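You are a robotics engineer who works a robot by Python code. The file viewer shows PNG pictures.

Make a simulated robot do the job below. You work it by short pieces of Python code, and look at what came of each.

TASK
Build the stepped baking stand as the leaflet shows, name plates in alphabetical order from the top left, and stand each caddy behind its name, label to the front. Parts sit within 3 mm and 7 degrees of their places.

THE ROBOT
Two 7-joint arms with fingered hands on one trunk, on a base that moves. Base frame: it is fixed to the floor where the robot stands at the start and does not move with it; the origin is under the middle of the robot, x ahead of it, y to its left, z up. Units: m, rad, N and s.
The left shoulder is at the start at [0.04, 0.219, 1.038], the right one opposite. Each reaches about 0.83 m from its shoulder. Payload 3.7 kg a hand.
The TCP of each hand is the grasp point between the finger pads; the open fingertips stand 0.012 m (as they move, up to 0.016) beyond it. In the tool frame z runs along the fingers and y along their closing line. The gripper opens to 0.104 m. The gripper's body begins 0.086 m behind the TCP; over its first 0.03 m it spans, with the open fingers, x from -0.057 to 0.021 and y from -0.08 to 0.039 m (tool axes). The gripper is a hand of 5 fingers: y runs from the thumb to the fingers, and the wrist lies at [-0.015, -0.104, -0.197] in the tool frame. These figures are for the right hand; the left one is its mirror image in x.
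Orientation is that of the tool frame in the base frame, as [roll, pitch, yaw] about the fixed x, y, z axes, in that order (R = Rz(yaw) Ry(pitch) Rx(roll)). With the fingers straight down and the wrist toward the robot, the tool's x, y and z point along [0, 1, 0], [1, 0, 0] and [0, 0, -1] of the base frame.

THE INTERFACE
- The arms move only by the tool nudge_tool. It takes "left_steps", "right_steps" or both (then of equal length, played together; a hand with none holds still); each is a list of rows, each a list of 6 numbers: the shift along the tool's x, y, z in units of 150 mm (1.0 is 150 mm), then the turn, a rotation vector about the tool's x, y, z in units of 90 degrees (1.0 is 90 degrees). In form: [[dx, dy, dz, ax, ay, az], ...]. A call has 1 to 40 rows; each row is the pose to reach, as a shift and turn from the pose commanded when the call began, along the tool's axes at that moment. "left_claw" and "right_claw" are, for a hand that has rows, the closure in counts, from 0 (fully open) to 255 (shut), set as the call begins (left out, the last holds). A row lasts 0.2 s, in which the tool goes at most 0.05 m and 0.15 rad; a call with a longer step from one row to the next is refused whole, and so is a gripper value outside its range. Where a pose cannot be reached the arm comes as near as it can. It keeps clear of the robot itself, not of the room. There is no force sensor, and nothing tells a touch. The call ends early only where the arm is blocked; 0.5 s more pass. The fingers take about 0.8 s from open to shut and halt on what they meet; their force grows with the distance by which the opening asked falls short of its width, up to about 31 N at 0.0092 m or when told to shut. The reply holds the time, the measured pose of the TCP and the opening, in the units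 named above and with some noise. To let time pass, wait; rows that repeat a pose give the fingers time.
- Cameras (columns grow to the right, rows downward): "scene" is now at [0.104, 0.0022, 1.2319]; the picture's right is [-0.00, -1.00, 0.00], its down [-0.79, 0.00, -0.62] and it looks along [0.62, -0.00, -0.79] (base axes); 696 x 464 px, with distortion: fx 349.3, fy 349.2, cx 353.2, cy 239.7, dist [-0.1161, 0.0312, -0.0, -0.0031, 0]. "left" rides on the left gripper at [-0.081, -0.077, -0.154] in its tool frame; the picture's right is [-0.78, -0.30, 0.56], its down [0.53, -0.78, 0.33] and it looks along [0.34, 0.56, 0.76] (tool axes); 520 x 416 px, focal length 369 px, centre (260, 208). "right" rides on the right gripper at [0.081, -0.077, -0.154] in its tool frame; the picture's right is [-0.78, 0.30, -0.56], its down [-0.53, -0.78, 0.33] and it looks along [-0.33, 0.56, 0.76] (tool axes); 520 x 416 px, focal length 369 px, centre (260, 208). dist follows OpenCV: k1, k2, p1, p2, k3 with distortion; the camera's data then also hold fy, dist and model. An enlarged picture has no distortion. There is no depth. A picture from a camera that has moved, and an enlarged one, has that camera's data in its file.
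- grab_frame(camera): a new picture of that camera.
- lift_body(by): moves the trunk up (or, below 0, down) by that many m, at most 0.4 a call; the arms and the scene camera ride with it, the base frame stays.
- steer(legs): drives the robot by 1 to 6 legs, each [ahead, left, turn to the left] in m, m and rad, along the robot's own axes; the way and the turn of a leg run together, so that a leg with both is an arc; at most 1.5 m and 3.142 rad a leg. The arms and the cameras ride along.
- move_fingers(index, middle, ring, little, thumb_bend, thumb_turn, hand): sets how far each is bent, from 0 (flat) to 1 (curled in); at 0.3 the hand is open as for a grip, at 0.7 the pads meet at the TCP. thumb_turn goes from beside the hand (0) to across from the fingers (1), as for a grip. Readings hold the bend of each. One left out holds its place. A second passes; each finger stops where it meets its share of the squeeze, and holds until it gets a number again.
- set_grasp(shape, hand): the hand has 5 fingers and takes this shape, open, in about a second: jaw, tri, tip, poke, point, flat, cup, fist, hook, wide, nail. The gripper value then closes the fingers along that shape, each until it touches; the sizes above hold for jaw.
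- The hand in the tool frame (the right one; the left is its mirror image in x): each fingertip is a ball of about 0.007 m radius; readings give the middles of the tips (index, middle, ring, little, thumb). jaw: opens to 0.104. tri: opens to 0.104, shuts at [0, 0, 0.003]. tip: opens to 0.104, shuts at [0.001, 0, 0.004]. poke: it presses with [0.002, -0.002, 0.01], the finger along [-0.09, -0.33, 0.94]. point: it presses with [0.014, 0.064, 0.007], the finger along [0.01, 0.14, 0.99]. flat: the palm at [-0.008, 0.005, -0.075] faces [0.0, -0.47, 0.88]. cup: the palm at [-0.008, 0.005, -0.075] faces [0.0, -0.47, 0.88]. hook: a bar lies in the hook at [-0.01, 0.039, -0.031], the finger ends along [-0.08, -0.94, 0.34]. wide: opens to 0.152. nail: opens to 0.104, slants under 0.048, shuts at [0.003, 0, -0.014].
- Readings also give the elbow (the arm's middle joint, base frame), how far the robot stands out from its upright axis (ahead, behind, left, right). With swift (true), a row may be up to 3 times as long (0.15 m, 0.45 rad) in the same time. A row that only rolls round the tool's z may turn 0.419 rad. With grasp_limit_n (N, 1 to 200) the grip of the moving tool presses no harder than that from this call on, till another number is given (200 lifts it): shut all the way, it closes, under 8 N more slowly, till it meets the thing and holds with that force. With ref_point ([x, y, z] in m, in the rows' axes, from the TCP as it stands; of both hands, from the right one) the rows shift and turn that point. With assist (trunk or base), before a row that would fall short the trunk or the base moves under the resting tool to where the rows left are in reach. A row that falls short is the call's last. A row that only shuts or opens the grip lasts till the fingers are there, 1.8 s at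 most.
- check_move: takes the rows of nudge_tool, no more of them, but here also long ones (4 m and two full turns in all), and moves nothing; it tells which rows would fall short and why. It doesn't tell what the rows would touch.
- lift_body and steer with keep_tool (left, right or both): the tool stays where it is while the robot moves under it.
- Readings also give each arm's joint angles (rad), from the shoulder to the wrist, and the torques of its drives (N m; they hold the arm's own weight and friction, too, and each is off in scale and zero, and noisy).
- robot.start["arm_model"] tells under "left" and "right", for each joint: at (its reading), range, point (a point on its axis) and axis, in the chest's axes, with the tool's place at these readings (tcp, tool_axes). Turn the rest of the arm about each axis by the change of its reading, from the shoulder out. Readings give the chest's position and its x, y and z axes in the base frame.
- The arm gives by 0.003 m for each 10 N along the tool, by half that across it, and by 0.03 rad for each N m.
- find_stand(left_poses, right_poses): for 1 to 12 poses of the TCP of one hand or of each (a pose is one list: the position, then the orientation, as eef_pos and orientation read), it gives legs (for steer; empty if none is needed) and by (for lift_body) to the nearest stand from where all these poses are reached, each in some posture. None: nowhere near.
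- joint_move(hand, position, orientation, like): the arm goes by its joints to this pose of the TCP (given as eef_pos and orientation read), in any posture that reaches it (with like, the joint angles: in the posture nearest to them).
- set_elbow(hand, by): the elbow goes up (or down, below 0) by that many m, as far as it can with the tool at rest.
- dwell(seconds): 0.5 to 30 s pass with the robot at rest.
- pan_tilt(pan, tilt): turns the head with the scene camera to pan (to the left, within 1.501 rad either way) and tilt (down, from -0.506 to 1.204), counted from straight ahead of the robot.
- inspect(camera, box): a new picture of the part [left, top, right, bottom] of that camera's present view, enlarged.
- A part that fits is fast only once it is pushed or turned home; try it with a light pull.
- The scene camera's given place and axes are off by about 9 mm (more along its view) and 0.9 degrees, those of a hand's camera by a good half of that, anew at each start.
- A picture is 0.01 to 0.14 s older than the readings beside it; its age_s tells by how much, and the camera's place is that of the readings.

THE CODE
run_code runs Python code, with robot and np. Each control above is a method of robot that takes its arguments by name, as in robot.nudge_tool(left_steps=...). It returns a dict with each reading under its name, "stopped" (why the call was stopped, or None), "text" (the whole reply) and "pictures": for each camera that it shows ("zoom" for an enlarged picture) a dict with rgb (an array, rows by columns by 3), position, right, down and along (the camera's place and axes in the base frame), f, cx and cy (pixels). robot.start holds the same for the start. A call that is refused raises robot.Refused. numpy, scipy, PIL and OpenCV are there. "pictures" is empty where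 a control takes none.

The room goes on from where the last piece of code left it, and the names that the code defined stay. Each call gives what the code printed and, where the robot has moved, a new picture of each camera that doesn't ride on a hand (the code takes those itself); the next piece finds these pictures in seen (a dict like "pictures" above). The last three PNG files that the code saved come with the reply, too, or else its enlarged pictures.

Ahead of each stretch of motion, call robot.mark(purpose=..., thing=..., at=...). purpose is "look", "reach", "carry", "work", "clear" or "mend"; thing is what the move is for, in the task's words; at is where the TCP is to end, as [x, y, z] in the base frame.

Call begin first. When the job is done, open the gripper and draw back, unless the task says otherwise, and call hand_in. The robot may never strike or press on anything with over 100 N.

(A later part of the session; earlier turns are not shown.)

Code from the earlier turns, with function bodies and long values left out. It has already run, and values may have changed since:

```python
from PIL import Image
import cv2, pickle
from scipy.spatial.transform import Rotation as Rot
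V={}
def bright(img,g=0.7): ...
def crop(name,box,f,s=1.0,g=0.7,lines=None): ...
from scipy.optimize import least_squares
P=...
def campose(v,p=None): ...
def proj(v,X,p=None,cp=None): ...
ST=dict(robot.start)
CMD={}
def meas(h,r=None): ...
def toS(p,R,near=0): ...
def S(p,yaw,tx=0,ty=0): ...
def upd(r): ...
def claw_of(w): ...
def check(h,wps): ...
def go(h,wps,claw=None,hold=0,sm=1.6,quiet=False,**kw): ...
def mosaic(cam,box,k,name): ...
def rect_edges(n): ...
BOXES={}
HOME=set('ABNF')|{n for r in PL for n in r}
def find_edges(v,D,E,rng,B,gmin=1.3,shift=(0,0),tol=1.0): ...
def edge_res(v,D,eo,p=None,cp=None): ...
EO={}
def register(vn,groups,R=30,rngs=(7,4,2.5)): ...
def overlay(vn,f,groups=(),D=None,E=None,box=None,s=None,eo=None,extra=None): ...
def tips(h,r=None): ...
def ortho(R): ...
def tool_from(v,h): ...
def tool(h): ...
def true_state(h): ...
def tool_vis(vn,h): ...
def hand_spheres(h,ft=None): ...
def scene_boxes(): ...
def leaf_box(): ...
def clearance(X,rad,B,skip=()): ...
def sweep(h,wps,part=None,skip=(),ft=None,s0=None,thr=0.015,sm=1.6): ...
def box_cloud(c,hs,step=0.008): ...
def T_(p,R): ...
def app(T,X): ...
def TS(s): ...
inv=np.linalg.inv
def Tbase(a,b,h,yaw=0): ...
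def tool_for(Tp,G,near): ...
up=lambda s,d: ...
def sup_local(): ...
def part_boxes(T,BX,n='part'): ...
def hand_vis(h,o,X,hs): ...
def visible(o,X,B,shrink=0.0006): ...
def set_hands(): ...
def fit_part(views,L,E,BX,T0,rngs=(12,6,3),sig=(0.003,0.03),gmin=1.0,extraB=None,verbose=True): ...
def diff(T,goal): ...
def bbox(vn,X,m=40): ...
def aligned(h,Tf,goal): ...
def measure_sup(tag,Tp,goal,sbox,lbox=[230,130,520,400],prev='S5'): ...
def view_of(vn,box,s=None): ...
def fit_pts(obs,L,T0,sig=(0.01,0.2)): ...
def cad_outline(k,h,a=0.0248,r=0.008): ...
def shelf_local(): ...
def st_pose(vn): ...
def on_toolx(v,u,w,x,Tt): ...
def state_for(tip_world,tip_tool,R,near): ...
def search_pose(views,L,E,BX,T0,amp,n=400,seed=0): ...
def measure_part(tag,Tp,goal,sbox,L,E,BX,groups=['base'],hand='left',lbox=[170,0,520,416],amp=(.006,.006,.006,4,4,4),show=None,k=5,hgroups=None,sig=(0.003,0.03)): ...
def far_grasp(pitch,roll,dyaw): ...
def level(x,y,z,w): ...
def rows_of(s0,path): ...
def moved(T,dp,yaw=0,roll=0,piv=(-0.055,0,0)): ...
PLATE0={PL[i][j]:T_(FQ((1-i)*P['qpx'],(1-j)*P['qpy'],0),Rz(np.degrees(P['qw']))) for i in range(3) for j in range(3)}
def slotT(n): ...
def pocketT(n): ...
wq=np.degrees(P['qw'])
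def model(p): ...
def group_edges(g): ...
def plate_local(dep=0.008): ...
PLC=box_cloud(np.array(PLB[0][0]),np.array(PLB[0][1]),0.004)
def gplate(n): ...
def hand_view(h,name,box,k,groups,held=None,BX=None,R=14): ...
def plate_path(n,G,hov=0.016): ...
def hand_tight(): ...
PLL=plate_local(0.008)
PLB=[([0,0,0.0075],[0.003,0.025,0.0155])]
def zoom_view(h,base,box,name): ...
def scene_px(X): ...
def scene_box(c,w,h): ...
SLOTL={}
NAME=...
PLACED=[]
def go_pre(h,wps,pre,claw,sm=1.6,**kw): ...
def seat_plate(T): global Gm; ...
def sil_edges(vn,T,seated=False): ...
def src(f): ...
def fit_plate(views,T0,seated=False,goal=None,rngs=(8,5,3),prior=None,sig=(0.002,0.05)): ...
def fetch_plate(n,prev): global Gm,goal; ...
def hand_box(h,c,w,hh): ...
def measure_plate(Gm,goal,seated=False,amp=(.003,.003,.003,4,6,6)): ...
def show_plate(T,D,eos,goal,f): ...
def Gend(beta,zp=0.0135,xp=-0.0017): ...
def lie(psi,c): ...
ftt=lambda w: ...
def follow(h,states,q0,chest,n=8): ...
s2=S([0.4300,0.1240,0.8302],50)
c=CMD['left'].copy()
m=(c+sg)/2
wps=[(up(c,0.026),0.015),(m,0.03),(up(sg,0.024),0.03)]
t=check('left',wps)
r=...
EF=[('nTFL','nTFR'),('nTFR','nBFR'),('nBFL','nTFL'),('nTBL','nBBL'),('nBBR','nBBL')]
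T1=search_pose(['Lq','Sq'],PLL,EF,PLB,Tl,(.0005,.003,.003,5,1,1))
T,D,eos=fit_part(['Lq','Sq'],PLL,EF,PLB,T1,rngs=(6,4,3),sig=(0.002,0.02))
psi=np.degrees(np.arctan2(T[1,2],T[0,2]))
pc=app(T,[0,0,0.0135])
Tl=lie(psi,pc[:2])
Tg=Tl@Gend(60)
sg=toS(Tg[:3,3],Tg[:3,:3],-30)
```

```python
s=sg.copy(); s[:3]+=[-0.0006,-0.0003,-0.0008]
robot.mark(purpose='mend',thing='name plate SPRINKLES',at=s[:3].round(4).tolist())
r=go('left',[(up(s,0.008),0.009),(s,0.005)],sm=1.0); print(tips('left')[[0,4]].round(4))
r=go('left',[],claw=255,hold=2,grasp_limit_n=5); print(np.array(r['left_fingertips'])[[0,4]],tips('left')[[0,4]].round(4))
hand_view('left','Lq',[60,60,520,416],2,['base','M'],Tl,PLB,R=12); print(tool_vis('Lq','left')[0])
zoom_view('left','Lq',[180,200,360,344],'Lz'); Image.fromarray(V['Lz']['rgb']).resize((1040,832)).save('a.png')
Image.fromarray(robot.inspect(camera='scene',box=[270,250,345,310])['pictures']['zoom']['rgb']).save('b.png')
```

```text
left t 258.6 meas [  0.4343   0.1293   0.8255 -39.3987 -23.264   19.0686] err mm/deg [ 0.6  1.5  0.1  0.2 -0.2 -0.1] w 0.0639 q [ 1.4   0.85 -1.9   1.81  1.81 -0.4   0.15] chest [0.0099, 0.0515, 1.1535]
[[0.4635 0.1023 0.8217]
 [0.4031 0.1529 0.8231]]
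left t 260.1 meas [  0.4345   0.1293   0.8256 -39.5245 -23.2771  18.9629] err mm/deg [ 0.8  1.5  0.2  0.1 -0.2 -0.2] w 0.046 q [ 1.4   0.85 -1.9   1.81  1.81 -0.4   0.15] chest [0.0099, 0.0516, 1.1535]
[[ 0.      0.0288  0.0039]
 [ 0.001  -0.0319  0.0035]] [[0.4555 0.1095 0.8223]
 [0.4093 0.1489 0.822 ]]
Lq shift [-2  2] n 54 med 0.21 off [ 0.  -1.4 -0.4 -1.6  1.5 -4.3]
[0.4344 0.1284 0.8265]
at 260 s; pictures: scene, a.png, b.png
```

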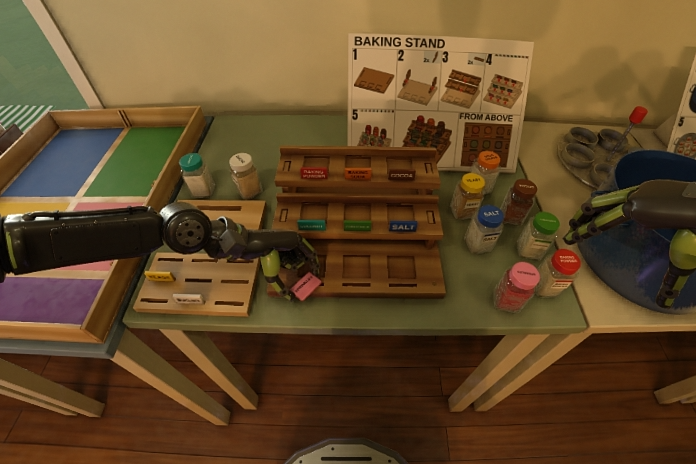

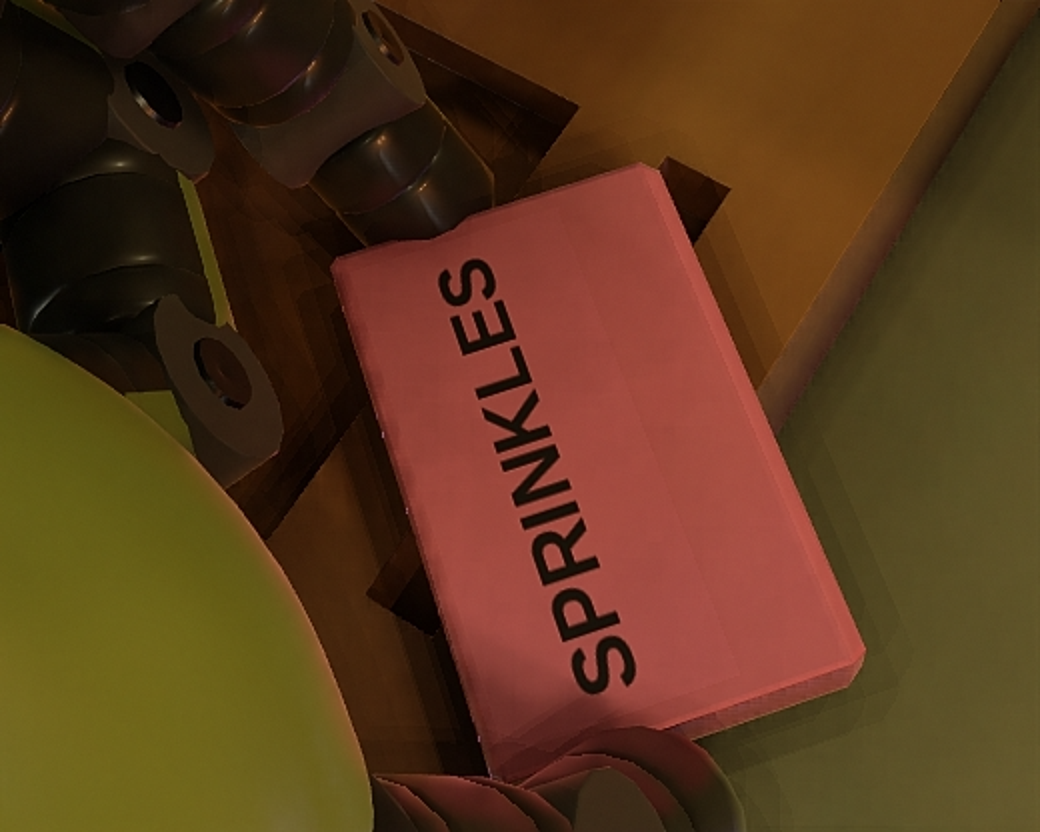

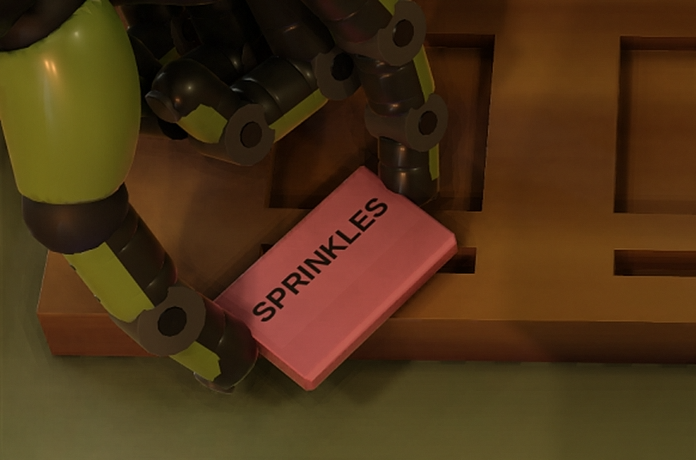

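```python
mosaic('scene',[262,200,452,328],6,'Sq'); register('Sq',['base','M'],R=12); EO.pop('Sq'); hand_tight()
T1=search_pose(['Lz','Sq'],PLL,EF,PLB,Tl,(.003,.004,.003,5,12,5))
T,D,eos=fit_part(['Lz','Sq'],PLL,EF,PLB,T1,rngs=(8,5,3),sig=(0.002,0.05)); print(T.round(4), diff(T,Tl))
overlay('Lz','a.png',D=D,E=EF,eo=eos['Lz'],s=1.5)
Gm=inv(T_(*tool_vis('Lq','left')))@T; goal=slotT('sprinkles'); G=inv(TS(CMD['left']))@T
sf=tool_for(goal,G,-90); c=CMD['left'].copy(); print(sf)
m=(c+sf)/2; m[2]=0.858; m[0]+=0.006
wps=[(up(c,0.012),0.005),(m,0.018),(up(sf,0.022),0.018),(up(sf,0.016),0.008)]
sweep('left',wps,app(G,PLC),thr=0.012); print(check('left',wps)[:100]); print(follow('left',[c]+[w[0] for w in wps],np.array(ST['left_joint angles']),np.array(ST['chest position'])))
```

```text
Sq shift [0 0] n 94 med 0.35 off [ 1.3 -2.6  0.3 -3.9 -2.  -0.1]
fit n {'Lz': 8, 'Sq': 10} med 0.18 d [-0.06 -0.01  0.04 -0.37 -4.9   0.25] sd [0.66 0.24 0.35 0.6  1.94 0.74]
[[-0.0548 -0.7631  0.6439  0.4234]
 [-0.0582  0.6462  0.7609  0.1177]
 [-0.9968  0.0042 -0.0798  0.8234]
 [ 0.      0.      0.      1.    ]] [-1.2   1.38  1.92 -3.36  3.12 -0.64]
[  0.4317   0.1149   0.8327 -90.3109  -1.1357 -64.5695]
hand 21 rows: {'base': (np.float64(-4.0), 0.0)}
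part 21 rows: {'base': (np.float64(-0.0), 0.0)}
every row is in reach
left fingertips at the last pose, as now bent (base frame): [[0.436, 0.086, 0.
[(np.float64(0.0), np.float64(0.69), [1.08, 0.89, -1.44, 1.82, 1.6, -0.67, 0.21]), (np.float64(0.0), np.float64(0.37), [0.85, 0.96, -1.28, 2.15, 0.69, -0.53, 0.14]), (np.float64(0.0), np.float64(0.25), [0.51, 0.87, -1.23, 2.26, -0.23, -0.65, -0.21]), (np.float64(0.0), np.float64(0.25), [0.45, 0.85, -1.18, 2.25, -0.22, -0.63, -0.25])]
at 260 s; pictures: scene, a.png
```

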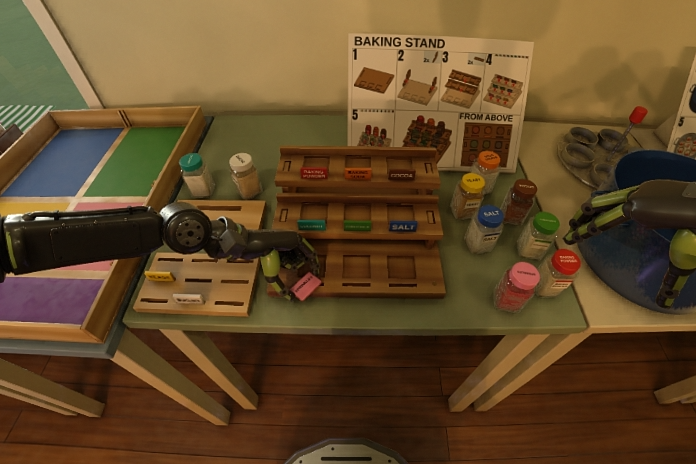

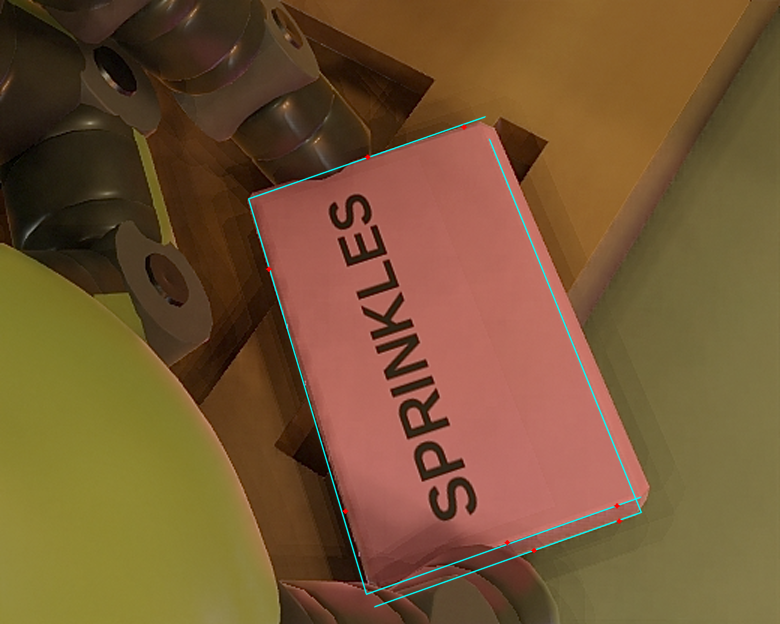

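```python
wps=[(up(c,0.012),0.005),(m,0.018),(up(sf,0.022),0.018),(up(sf,0.018),0.008)]
robot.mark(purpose='carry',thing='name plate SPRINKLES',at=sf[:3].round(4).tolist())
r=go('left',wps); print(np.array(r['left_fingertips'])[[0,4]])
Tp=T_(*meas('left'))@Gm
for k in ('Lp','Rp','Sp'):
    for i in range(6): P[f'{k}_{i}']=0.
hand_view('left','Lp',[100,0,520,416],2,['base','M','U'],Tp,PLB,R=10); Tp=T_(*tool_vis('Lp','left'))@Gm
zoom_view('left','Lp',[190,200,370,344],'Lz')
mosaic('scene',[262,200,452,328],6,'Sp'); BOXES.update(part_boxes(Tp,PLB,'held')); register('Sp',['base','M'],R=12); BOXES.pop('held0'); EO.pop('Sp')
hand_view('right','Rp',[60,0,360,200],4,['base','M'],Tp,PLB,R=16); hand_tight()
Image.fromarray(V['Lz']['rgb']).resize((1040,832)).save('a.png'); Image.fromarray(V['Sp']['rgb']).save('b.png'); Image.fromarray(V['Rp']['rgb']).save('c.png')
```

```text
left t 264.7 meas [  0.4315   0.1154   0.8518 -90.4997  -1.1349 -64.4525] err mm/deg [-0.2  0.5  1.1 -0.2  0.   0.1] w 0.0456 q [ 0.88  0.88 -1.67  2.24 -0.44 -0.73  0.19] chest [0.0094, 0.0509, 1.1568]
[[-0.0001  0.0274  0.004 ]
 [-0.0002 -0.0333  0.0028]]
Lp shift [-5  5] n 52 med 0.23 off [ 1.7 -0.9  0.5  1.8  0.1  0.2]
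Sp shift [0 0] n 94 med 0.35 off [ 1.5 -0.9  0.2 -1.3 -2.2 -0.1]
Rp shift [-1  0] n 80 med 0.19 off [ 0.6  0.   0.9 -0.1 -1.5  1.7]
at 265 s; pictures: scene, a.png, b.png, c.png
```

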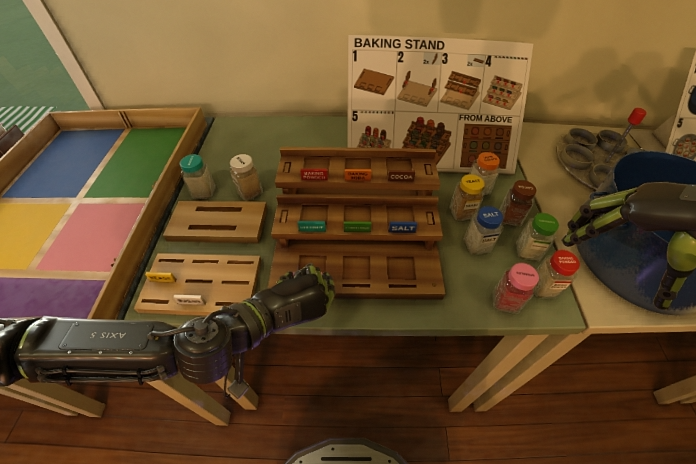

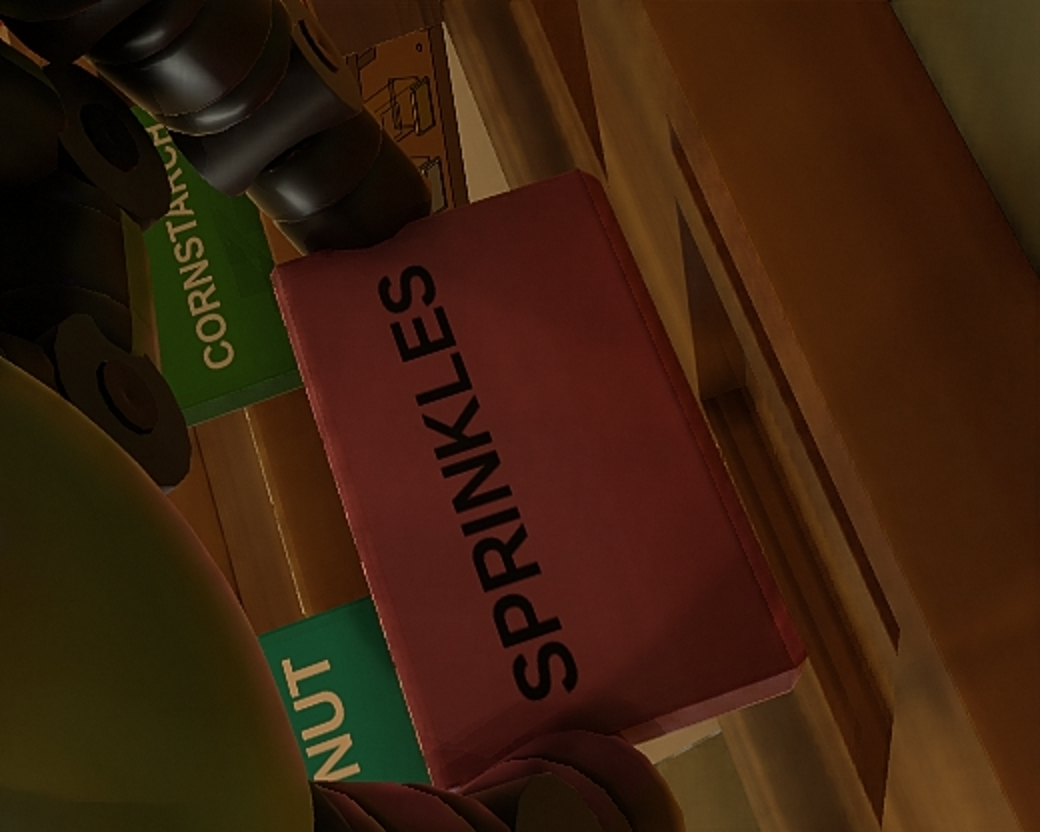

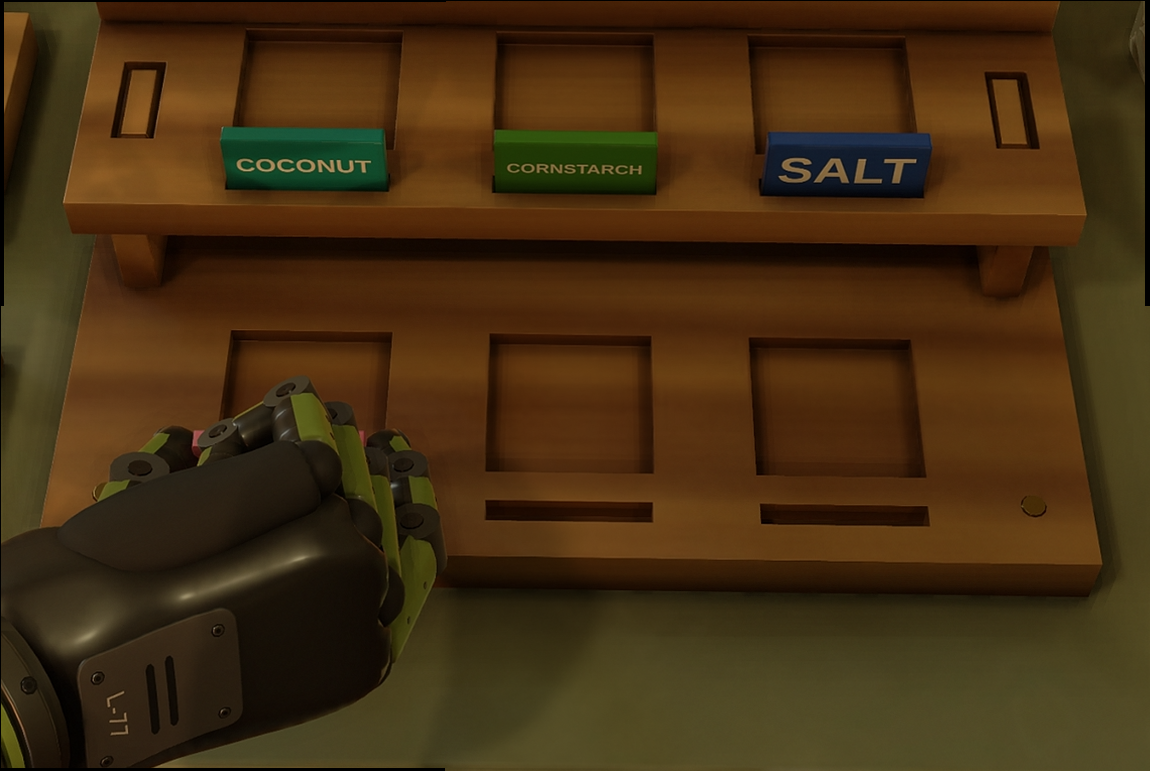

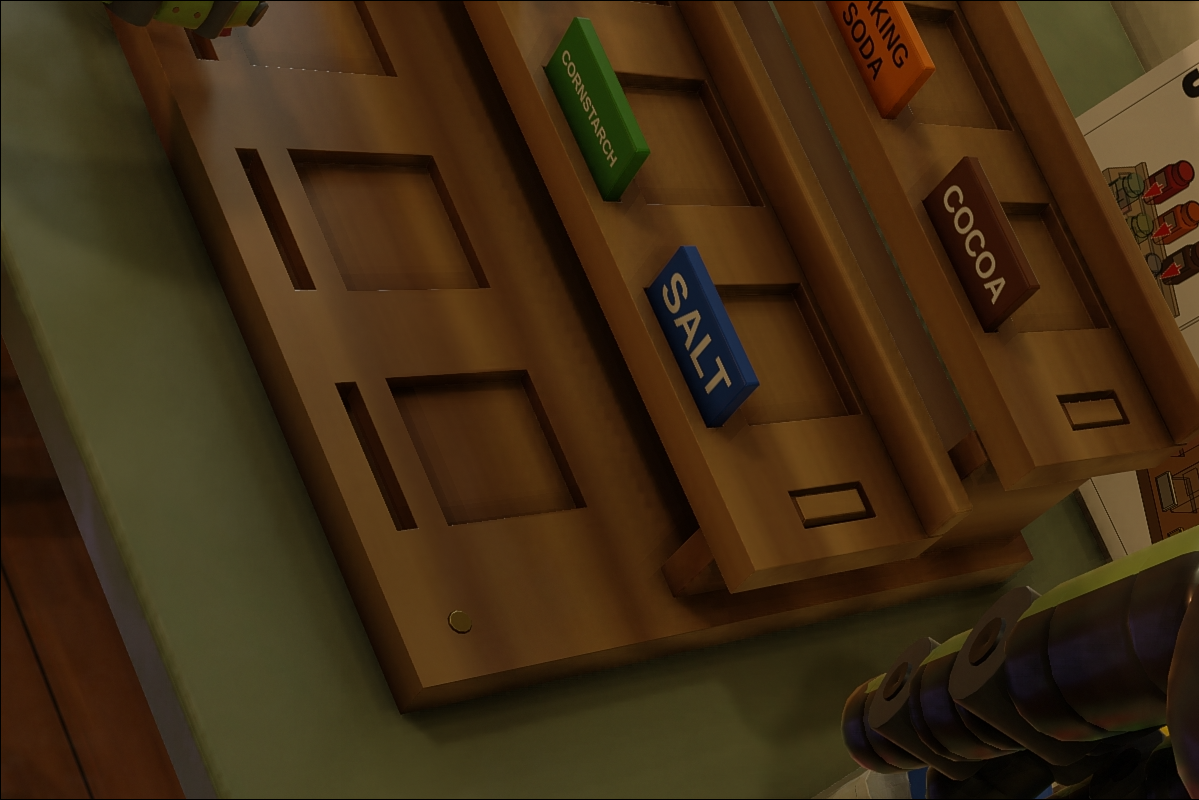

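```python
zoom_view('left','Lp',[210,215,345,341],'Lz')
print(app(inv(Tp),campose(V['Lz'])[0]))
E2=[('nTFL','nTFR'),('nTFR','nBFR'),('nBFL','nTFL'),('nTBL','nBBL'),('nBFR','nBFL'),('nTBL','nTBR')]
D=dict(zip(PLL,app(Tp,np.array(list(PLL.values())))))
overlay('Lz','a.png',D=D,E=E2,s=2.2)
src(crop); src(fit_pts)
print(V['Lz']['rgb'].shape)
a=cv2.resize(V['Sp']['rgb'][400:480,160:400],None,fx=5,fy=5,interpolation=cv2.INTER_CUBIC); b=cv2.resize(V['Rp']['rgb'][0:70,160:280],None,fx=10,fy=10,interpolation=cv2.INTER_CUBIC)
Image.fromarray(np.clip(np.vstack([a,b]).astype(float)*1.8,0,255).astype('uint8')).save('b.png')
for k in ('nTBL','nTBR','nTFL','nTFR','nBFR','nBBR'): print(k,proj(V['Sp'],D[k][None]).round(1),proj(V['Rp'],D[k][None]).round(1))
```

```text
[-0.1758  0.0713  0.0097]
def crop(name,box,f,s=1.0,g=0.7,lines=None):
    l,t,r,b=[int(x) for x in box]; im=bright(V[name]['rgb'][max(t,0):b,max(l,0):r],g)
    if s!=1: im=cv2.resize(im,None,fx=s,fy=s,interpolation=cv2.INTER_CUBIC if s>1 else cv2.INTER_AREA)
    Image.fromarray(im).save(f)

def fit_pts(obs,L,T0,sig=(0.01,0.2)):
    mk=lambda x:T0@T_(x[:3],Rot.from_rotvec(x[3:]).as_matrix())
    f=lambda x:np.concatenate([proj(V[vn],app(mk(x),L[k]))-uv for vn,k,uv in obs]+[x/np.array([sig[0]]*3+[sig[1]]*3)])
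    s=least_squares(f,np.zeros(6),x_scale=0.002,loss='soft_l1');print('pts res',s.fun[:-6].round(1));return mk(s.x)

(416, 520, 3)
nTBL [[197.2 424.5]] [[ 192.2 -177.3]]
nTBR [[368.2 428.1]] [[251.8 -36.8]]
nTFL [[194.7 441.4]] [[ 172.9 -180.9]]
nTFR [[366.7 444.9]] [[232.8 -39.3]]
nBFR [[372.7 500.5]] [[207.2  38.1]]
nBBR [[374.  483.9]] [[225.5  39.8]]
at 265 s; pictures: a.png, b.png
```

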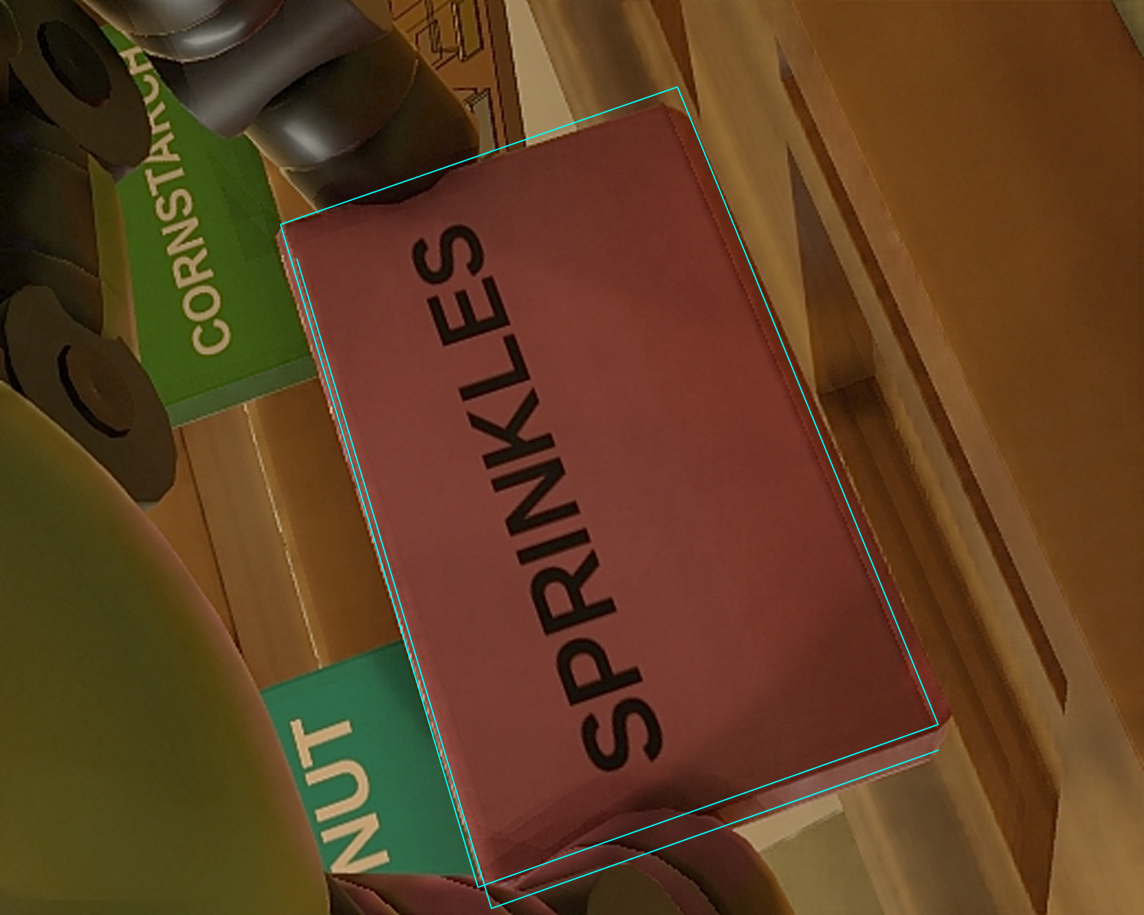

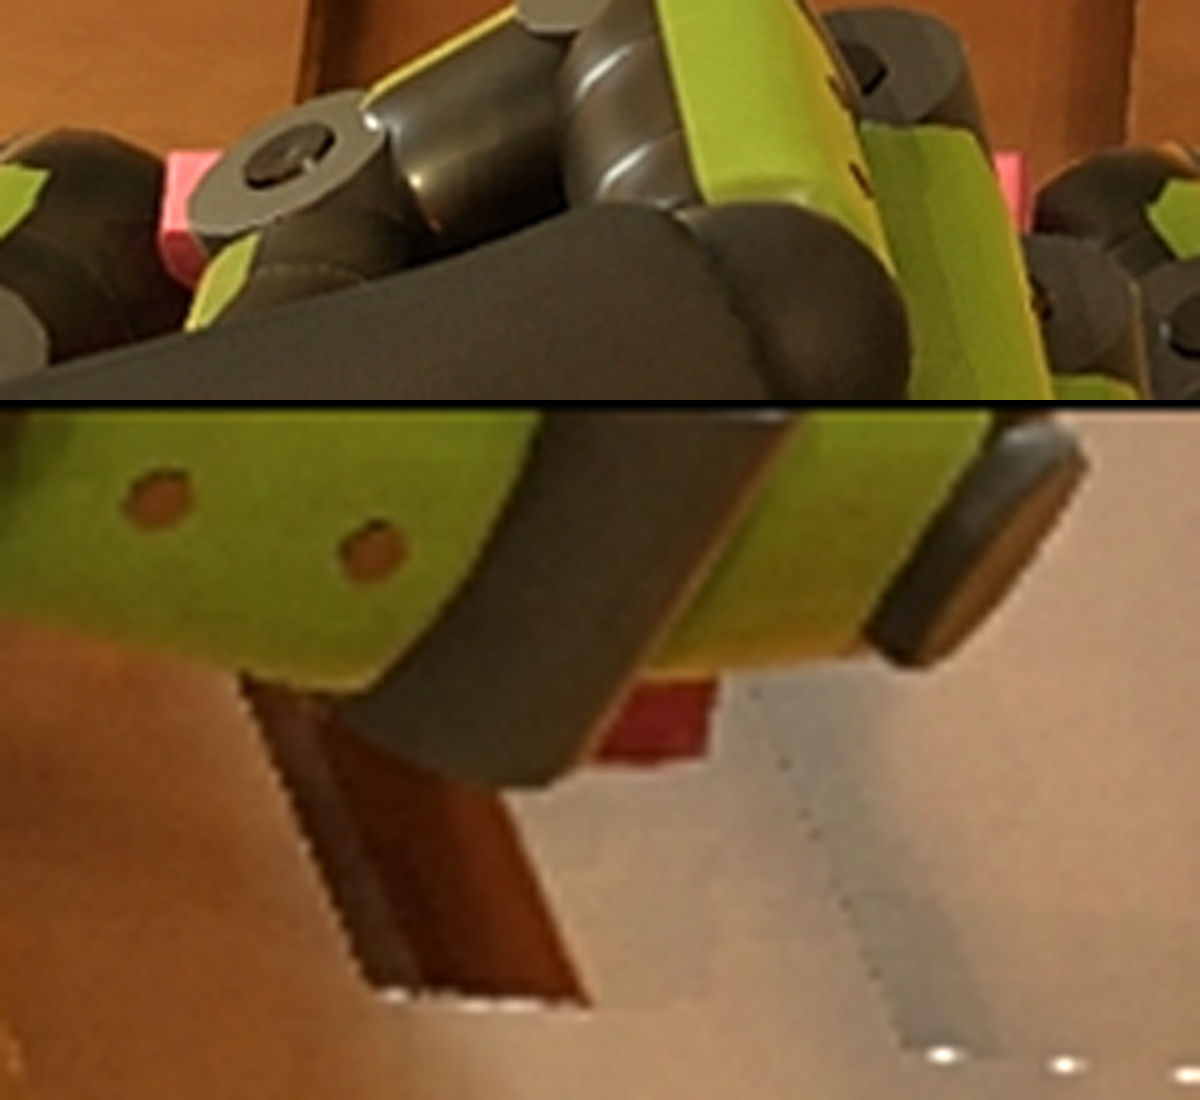

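```python
def fit_mixed(T0,edges,pts,rngs=(9,5,3),sig=(0.003,0.1),w=1.5):
    keys=list(PLL);XL=np.array([PLL[k] for k in keys]); x=np.zeros(6)
    mk=lambda x:T0@T_(x[:3],Rot.from_rotvec(x[3:]).as_matrix()); mkD=lambda x:dict(zip(keys,app(mk(x),XL)))
    for it,rng in enumerate((None,)+tuple(rngs)):
        eos={} if rng is None else {vn:find_edges(V[vn],mkD(x),E,rng,{},gmin=0.8) for vn,E in edges.items()}
        x0=x.copy()
        def res(dx):
            x=x0+dx;D=mkD(x)
            return np.concatenate([w*(proj(V[vn],D[k][None])[0]-uv) for vn,k,uv in pts]+[edge_res(V[vn],D,eo) for vn,eo in eos.items() if eo]+[x/np.array([sig[0]]*3+[sig[1]]*3)])
        s=least_squares(res,np.zeros(6),x_scale=0.002,loss='soft_l1');x=x0+s.x
    print(s.fun.round(1)); return mk(x),mkD(x),eos
pts=[('Sp','nTBL',(193.2,429.8)),('Sp','nTBR',(364.4,430.4)),('Sp','nTFL',(192.2,446)),('Rp','nBBR',(230.1,35.8)),('Lz','nTFR',(276/2.2,234/2.2))]
E2=[('nTFL','nTFR'),('nTFR','nBFR'),('nTBL','nBBL')]
T,D,eos=fit_mixed(Tp,{'Lz':E2},pts,w=1.0); print(diff(T,goal),diff(T,Tp))
overlay('Lz','a.png',D=dict(D,**{'g'+k:app(goal,v) for k,v in SLOTL.items()}),E=E2+[('nBFL','nTFL'),('nBFR','nBFL')]+[('g'+a,'g'+b) for a,b in rect_edges('s')],eo=eos['Lz'],s=2.2)
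```

```text
[ 0.2 -0.5  0.2 -1.8 -0.7  0.9 -0.5  1.  -1.2 -1.2 -0.1 -0.3 -0.7  0.1 -0.9  0.2  0.1  0.1  0.1 -0.2 -0.7  0.2]
[ 1.31  0.39 16.57 -0.61 -3.81  0.86] [ 0.26  0.43  0.35 -1.11 -3.76  0.96]
at 265 s; pictures: a.png
```

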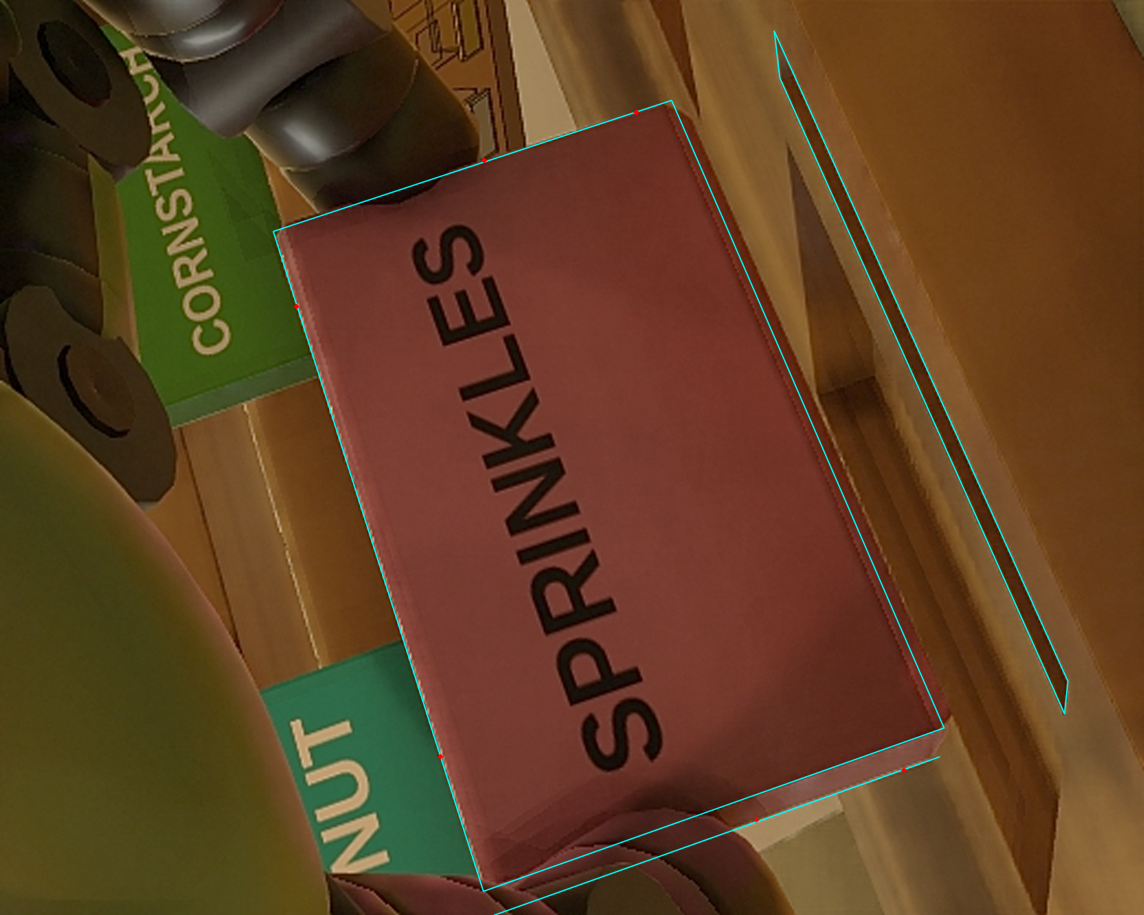

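```python
Gm=inv(T_(*tool_vis('Lp','left')))@T; sg=aligned('left',T,goal); print(sg)
wps=[(up(sg,0.013),0.003),(up(sg,-0.001),0.004)]; sweep('left',wps,thr=0.012)
robot.mark(purpose='carry',thing='name plate SPRINKLES',at=sg[:3].round(4).tolist())
r=go('left',wps,sm=1.0); print(np.array(r['left_fingertips'])[[0,4]])
Tp=T_(*meas('left'))@Gm
hand_view('left','Lp',[100,0,520,416],2,['base','M','U'],Tp,PLB,R=10); Tp=T_(*tool_vis('Lp','left'))@Gm; print(diff(Tp,goal))
zoom_view('left','Lp',[210,215,345,341],'Lz')
D=dict(zip(PLL,app(goal,np.array(list(PLL.values())))))
overlay('Lz','a.png',D=dict(D,**{'g'+k:app(goal,v) for k,v in SLOTL.items()}),E=E2+[('nBFL','nTFL'),('nBFR','nBFL')]+[('g'+a,'g'+b) for a,b in rect_edges('s')],s=2.2)
```

```text
[  0.4314   0.1144   0.8343 -91.4944  -1.6946 -60.7335]
hand 10 rows: {'base': (np.float64(5.2), 10.0)}
left t 266.8 meas [  0.43     0.1135   0.8354 -91.7028  -1.6164 -60.7698] err mm/deg [-1.4 -0.9  2.1 -0.2  0.1 -0. ] w 0.0452 q [ 0.9   0.88 -1.68  2.21 -0.37 -0.69  0.18] chest [0.0094, 0.051, 1.1568]
[[-0.0001  0.0274  0.004 ]
 [ 0.0009 -0.0332  0.0032]]
Lp shift [-3 -7] n 38 med 0.17 off [ 2.4 -0.2 -1.1  0.  -0.1 -0.3]
[-1.89  0.57 -0.26  0.04 -0.17  0.12]
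at 267 s; pictures: scene, a.png
```

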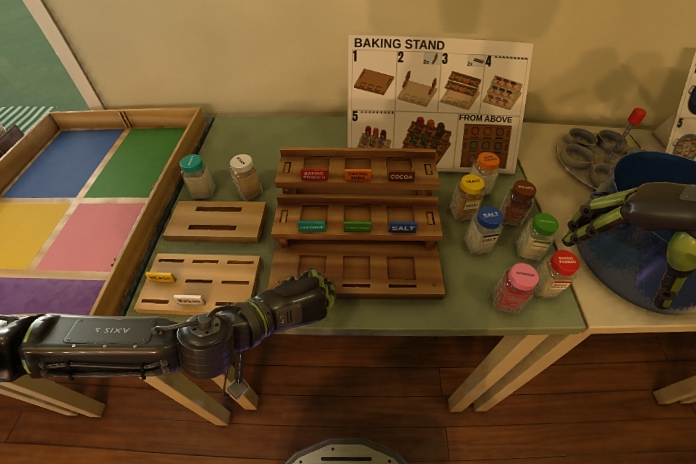

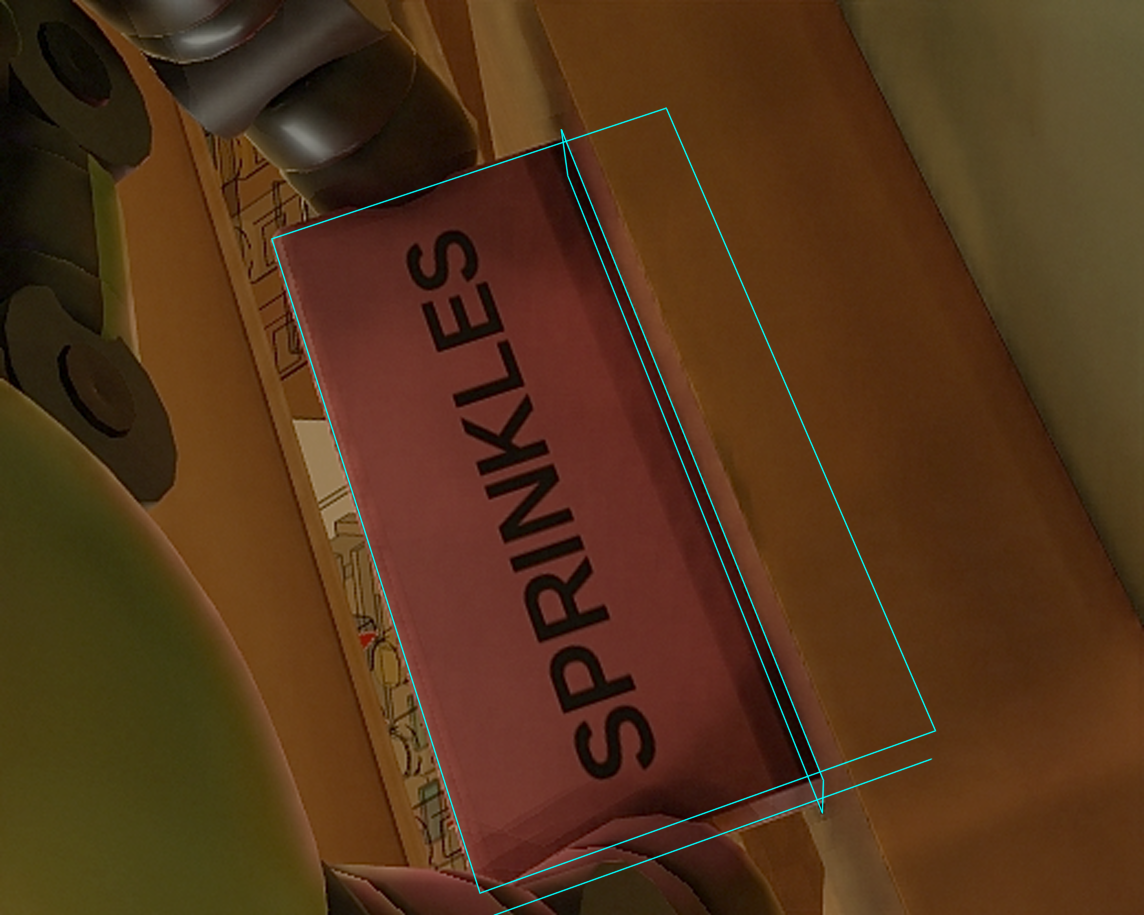

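```python
PLACED.append('sprinkles'); BOXES.update(part_boxes(slotT('sprinkles'),PLB,'setsprinkles'))
c=CMD['left'].copy(); n='sugar'
def gplate(n): return S(PLATE0[n][:3,3]+[0.0014,0,0.0158],wq)
s=gplate(n); b=c.copy(); b[:3]+=[-0.012,0,0.03]; m=b*0.55+s*0.45; m[2]=0.895
wps=[(b,0.016),(m,0.04),(up(s,0.038),0.04)]
sweep('left',wps,ft=ftt(0.062),thr=0.012); t=check('left',wps); print(t[:100])
print(follow('left',[c]+[w[0] for w in wps],np.array(ST['left_joint angles']),np.array(ST['chest position'])))
if t.startswith('every'):
    robot.mark(purpose='clear',thing='name plate SPRINKLES',at=b[:3].round(4).tolist())
    go_pre('left',[(up(c,0.001),0.004)],2,claw_of(0.064),sm=0.3); print(np.array(ST['left_fingertips'])[[0,4]])
    robot.mark(purpose='reach',thing='name plate SUGAR',at=s[:3].round(4).tolist())
    r=go('left',wps)
    r=upd(robot.set_grasp(shape='tri',hand='left'))
    Image.fromarray(robot.inspect(camera='scene',box=[262,200,452,328])['pictures']['zoom']['rgb']).save('a.png')
```

```text
hand 18 rows: {'setsprinkles0': (np.float64(3.1), 1.3), 'base': (np.float64(4.8), 0.0)}
every row is in reach
left fingertips at the last pose, as now bent (base frame): [[0.427, 0.326, 0.
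[(np.float64(0.0), np.float64(0.2), [0.76, 0.92, -1.47, 2.31, -0.2, -0.72, -0.04]), (np.float64(0.0), np.float64(0.07), [0.56, 1.23, -1.08, 2.44, 0.12, -0.69, 0.59]), (np.float64(0.0), np.float64(0.07), [0.61, 1.32, -0.91, 2.35, 0.66, -1.17, 1.09])]
left t 268.5 meas [  0.4304   0.114    0.8359 -91.703   -1.6147 -60.7126] err mm/deg [-1.  -0.4  1.6 -0.2  0.1  0. ] w 0.0662 q [ 0.9   0.88 -1.68  2.21 -0.36 -0.69  0.18] chest [0.0094, 0.0509, 1.1568]
[[ 0.0002  0.0388  0.0039]
 [-0.0003 -0.0401  0.0036]]
left t 273.1 meas [ 0.3982  0.325   0.8675 -0.4466 -0.1726 -0.0899] err mm/deg [-0.8 -1.  -0.7  0.  -0.2 -0.1] w 0.0662 q [ 0.95  1.35 -1.29  2.36  0.65 -1.13  1.18] chest [0.0085, 0.0529, 1.1567]
at 274 s; pictures: scene, a.png
```

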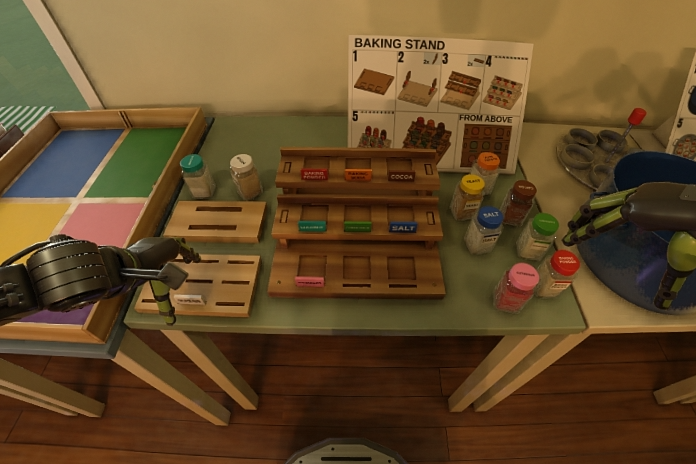

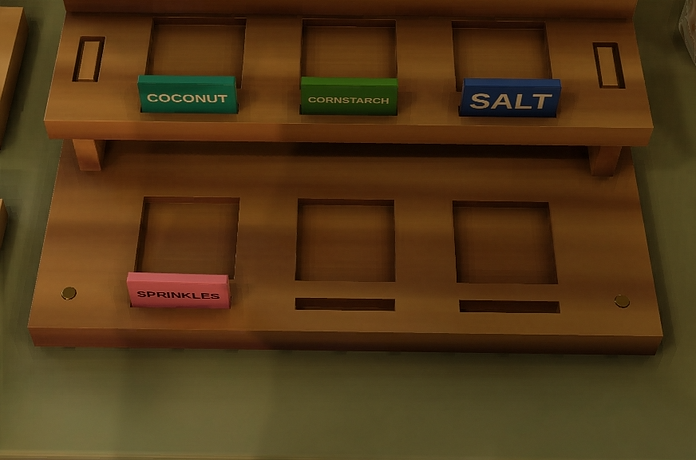

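```python
def grab_plate(n):
    global Gm,G
    r=go('left',[],claw=255,hold=2,grasp_limit_n=8,quiet=True); ft=np.array(r['left_fingertips']); print(ft[[0,1,4]].tolist(),r['left_gripper_width'])
    if (ft[0,1]+ft[1,1])/2-ft[4,1]>0.025: print('not closed'); return False
    HOME.discard(n)
    Gm=inv(T_(*meas('left')))@PLATE0[n]; print('grip',Gm[:3,3]); G=inv(TS(CMD['left']))@PLATE0[n]
    robot.mark(purpose='carry',thing='name plate '+NAME[n],at=tool_for(slotT(n),G,0)[:3].round(4).tolist())
    a=robot.inspect(camera='left',box=[225,215,345,311])['pictures']['zoom']['rgb']
    r=go('left',[(up(CMD['left'],0.02),0.008)],sm=1.0); print(np.array(r['left_fingertips'])[[0,1,4]].tolist(),r['left_gripper_width'])
    b=robot.inspect(camera='left',box=[225,215,345,311])['pictures']['zoom']['rgb']
    Image.fromarray(bright(np.hstack([a,b]),0.7)).resize((1560,624)).save('a.png'); return True
r=go('left',[(s,0.009)],claw=claw_of(0.024)); print(np.array(r['left_fingertips'])[[0,1,4]].tolist())
if not r['stopped'] and np.abs(meas('left')[0]-s[:3]).max()<0.003: grab_plate('sugar')
```

```text
left t 277.9 meas [ 0.3982  0.3266  0.831  -0.4466 -0.1726 -0.0899] err mm/deg [-0.8  0.6  0.8  0.  -0.2 -0.1] w 0.0258 q [ 0.92  1.32 -1.39  2.3   0.52 -1.06  1.24] chest [0.0086, 0.0529, 1.1569]
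[[-0.0075, 0.0179, 0.004], [0.009, 0.0188, 0.0038], [0.0001, -0.0199, 0.003]]
[[-0.0089, 0.0074, 0.0043], [0.0096, 0.0071, 0.0041], [-0.0004, -0.0098, 0.0034]] 0.0034
grip [-0.0007 -0.0005  0.0166]
left t 281.1 meas [ 0.3995  0.3262  0.8491 -0.4466 -0.1726 -0.0899] err mm/deg [ 0.5  0.2 -1.1  0.  -0.2 -0.1] w 0.0034 q [ 0.95  1.34 -1.36  2.33  0.59 -1.09  1.21] chest [0.0085, 0.053, 1.1569]
[[-0.0089, 0.0074, 0.0043], [0.0096, 0.0071, 0.0041], [-0.0004, -0.0098, 0.0034]] 0.0034
at 281 s; pictures: scene, a.png
```

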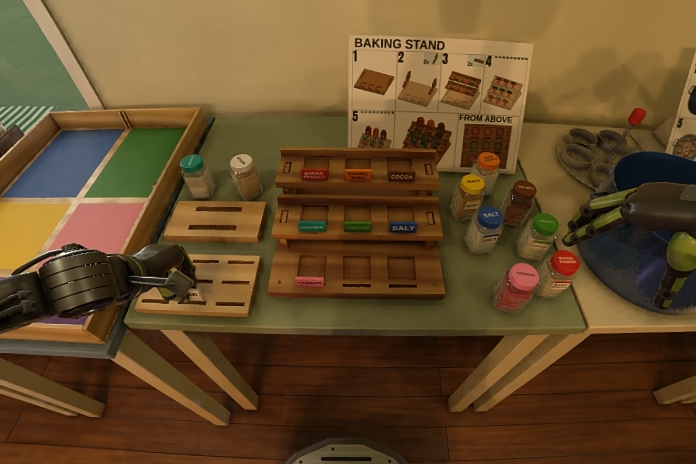

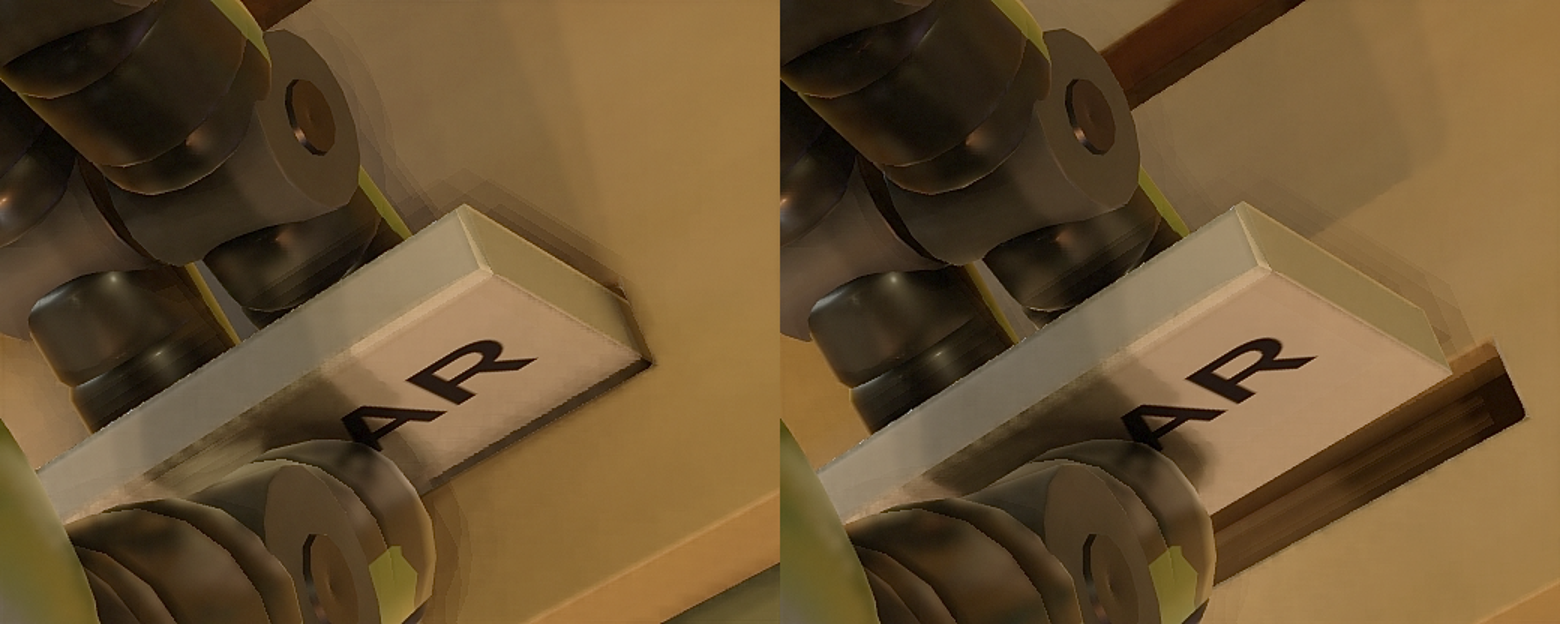

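```python
def carry_plate(n):
    global goal,Gm
    c=CMD['left']; sg=tool_for(slotT(n),G,0); zc=0.885
    m1=c*0.8+sg*0.2; m1[2]=zc; m2=c*0.1+sg*0.9; m2[2]=zc; m2[0]=sg[0]
    wps=[(up(c,0.012),0.016),(m1,0.035),(m2,0.04),(up(sg,0.034),0.025),(up(sg,0.016),0.012)]
    sweep('left',wps,app(G,PLC),skip=('prack','table'),thr=0.012); t=check('left',wps)
    if not t.startswith('every'): print(t); return False
    robot.mark(purpose='carry',thing='name plate '+NAME[n],at=sg[:3].round(4).tolist())
    r=go('left',wps); goal=slotT(n); print(np.array(r['left_fingertips'])[[0,1,4]].tolist()); return not r['stopped']
if carry_plate('sugar'): T=measure_plate(Gm,goal)
```

```text
hand 13 rows: {}
part 13 rows: {'base': (np.float64(8.0), 13.0)}
left t 284.7 meas [ 0.4373  0.0341  0.8515 -0.4467 -0.058  -0.0908] err mm/deg [ 1.6  1.8  1.2 -0.  -0.1 -0.1] w 0.0034 q [ 1.09  0.29 -1.46  1.96  0.48 -1.7   1.51] chest [0.0103, 0.0511, 1.1555]
[[-0.0089, 0.0074, 0.0043], [0.0096, 0.0071, 0.0041], [-0.0004, -0.0098, 0.0034]]
Lp shift [3 1] n 42 med 0.2 off [ 1.6 -0.7 -0.3 -1.8  0.3  0.1]
Rp shift [ 3 -3] n 70 med 0.2 off [-1.3  0.2  0.9 -1.1 -0.3  1.1]
n {'Lz': 8, 'Rp': 8} rms 0.44 sd [0.27 0.2  0.57 0.37 0.28 0.3 ]
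plate [ 0.84  0.26 17.12  1.07  2.35  1.65] vs expected [-1.19  0.79  1.3   0.94  2.26  1.64]
at 285 s; pictures: scene, b.png
```

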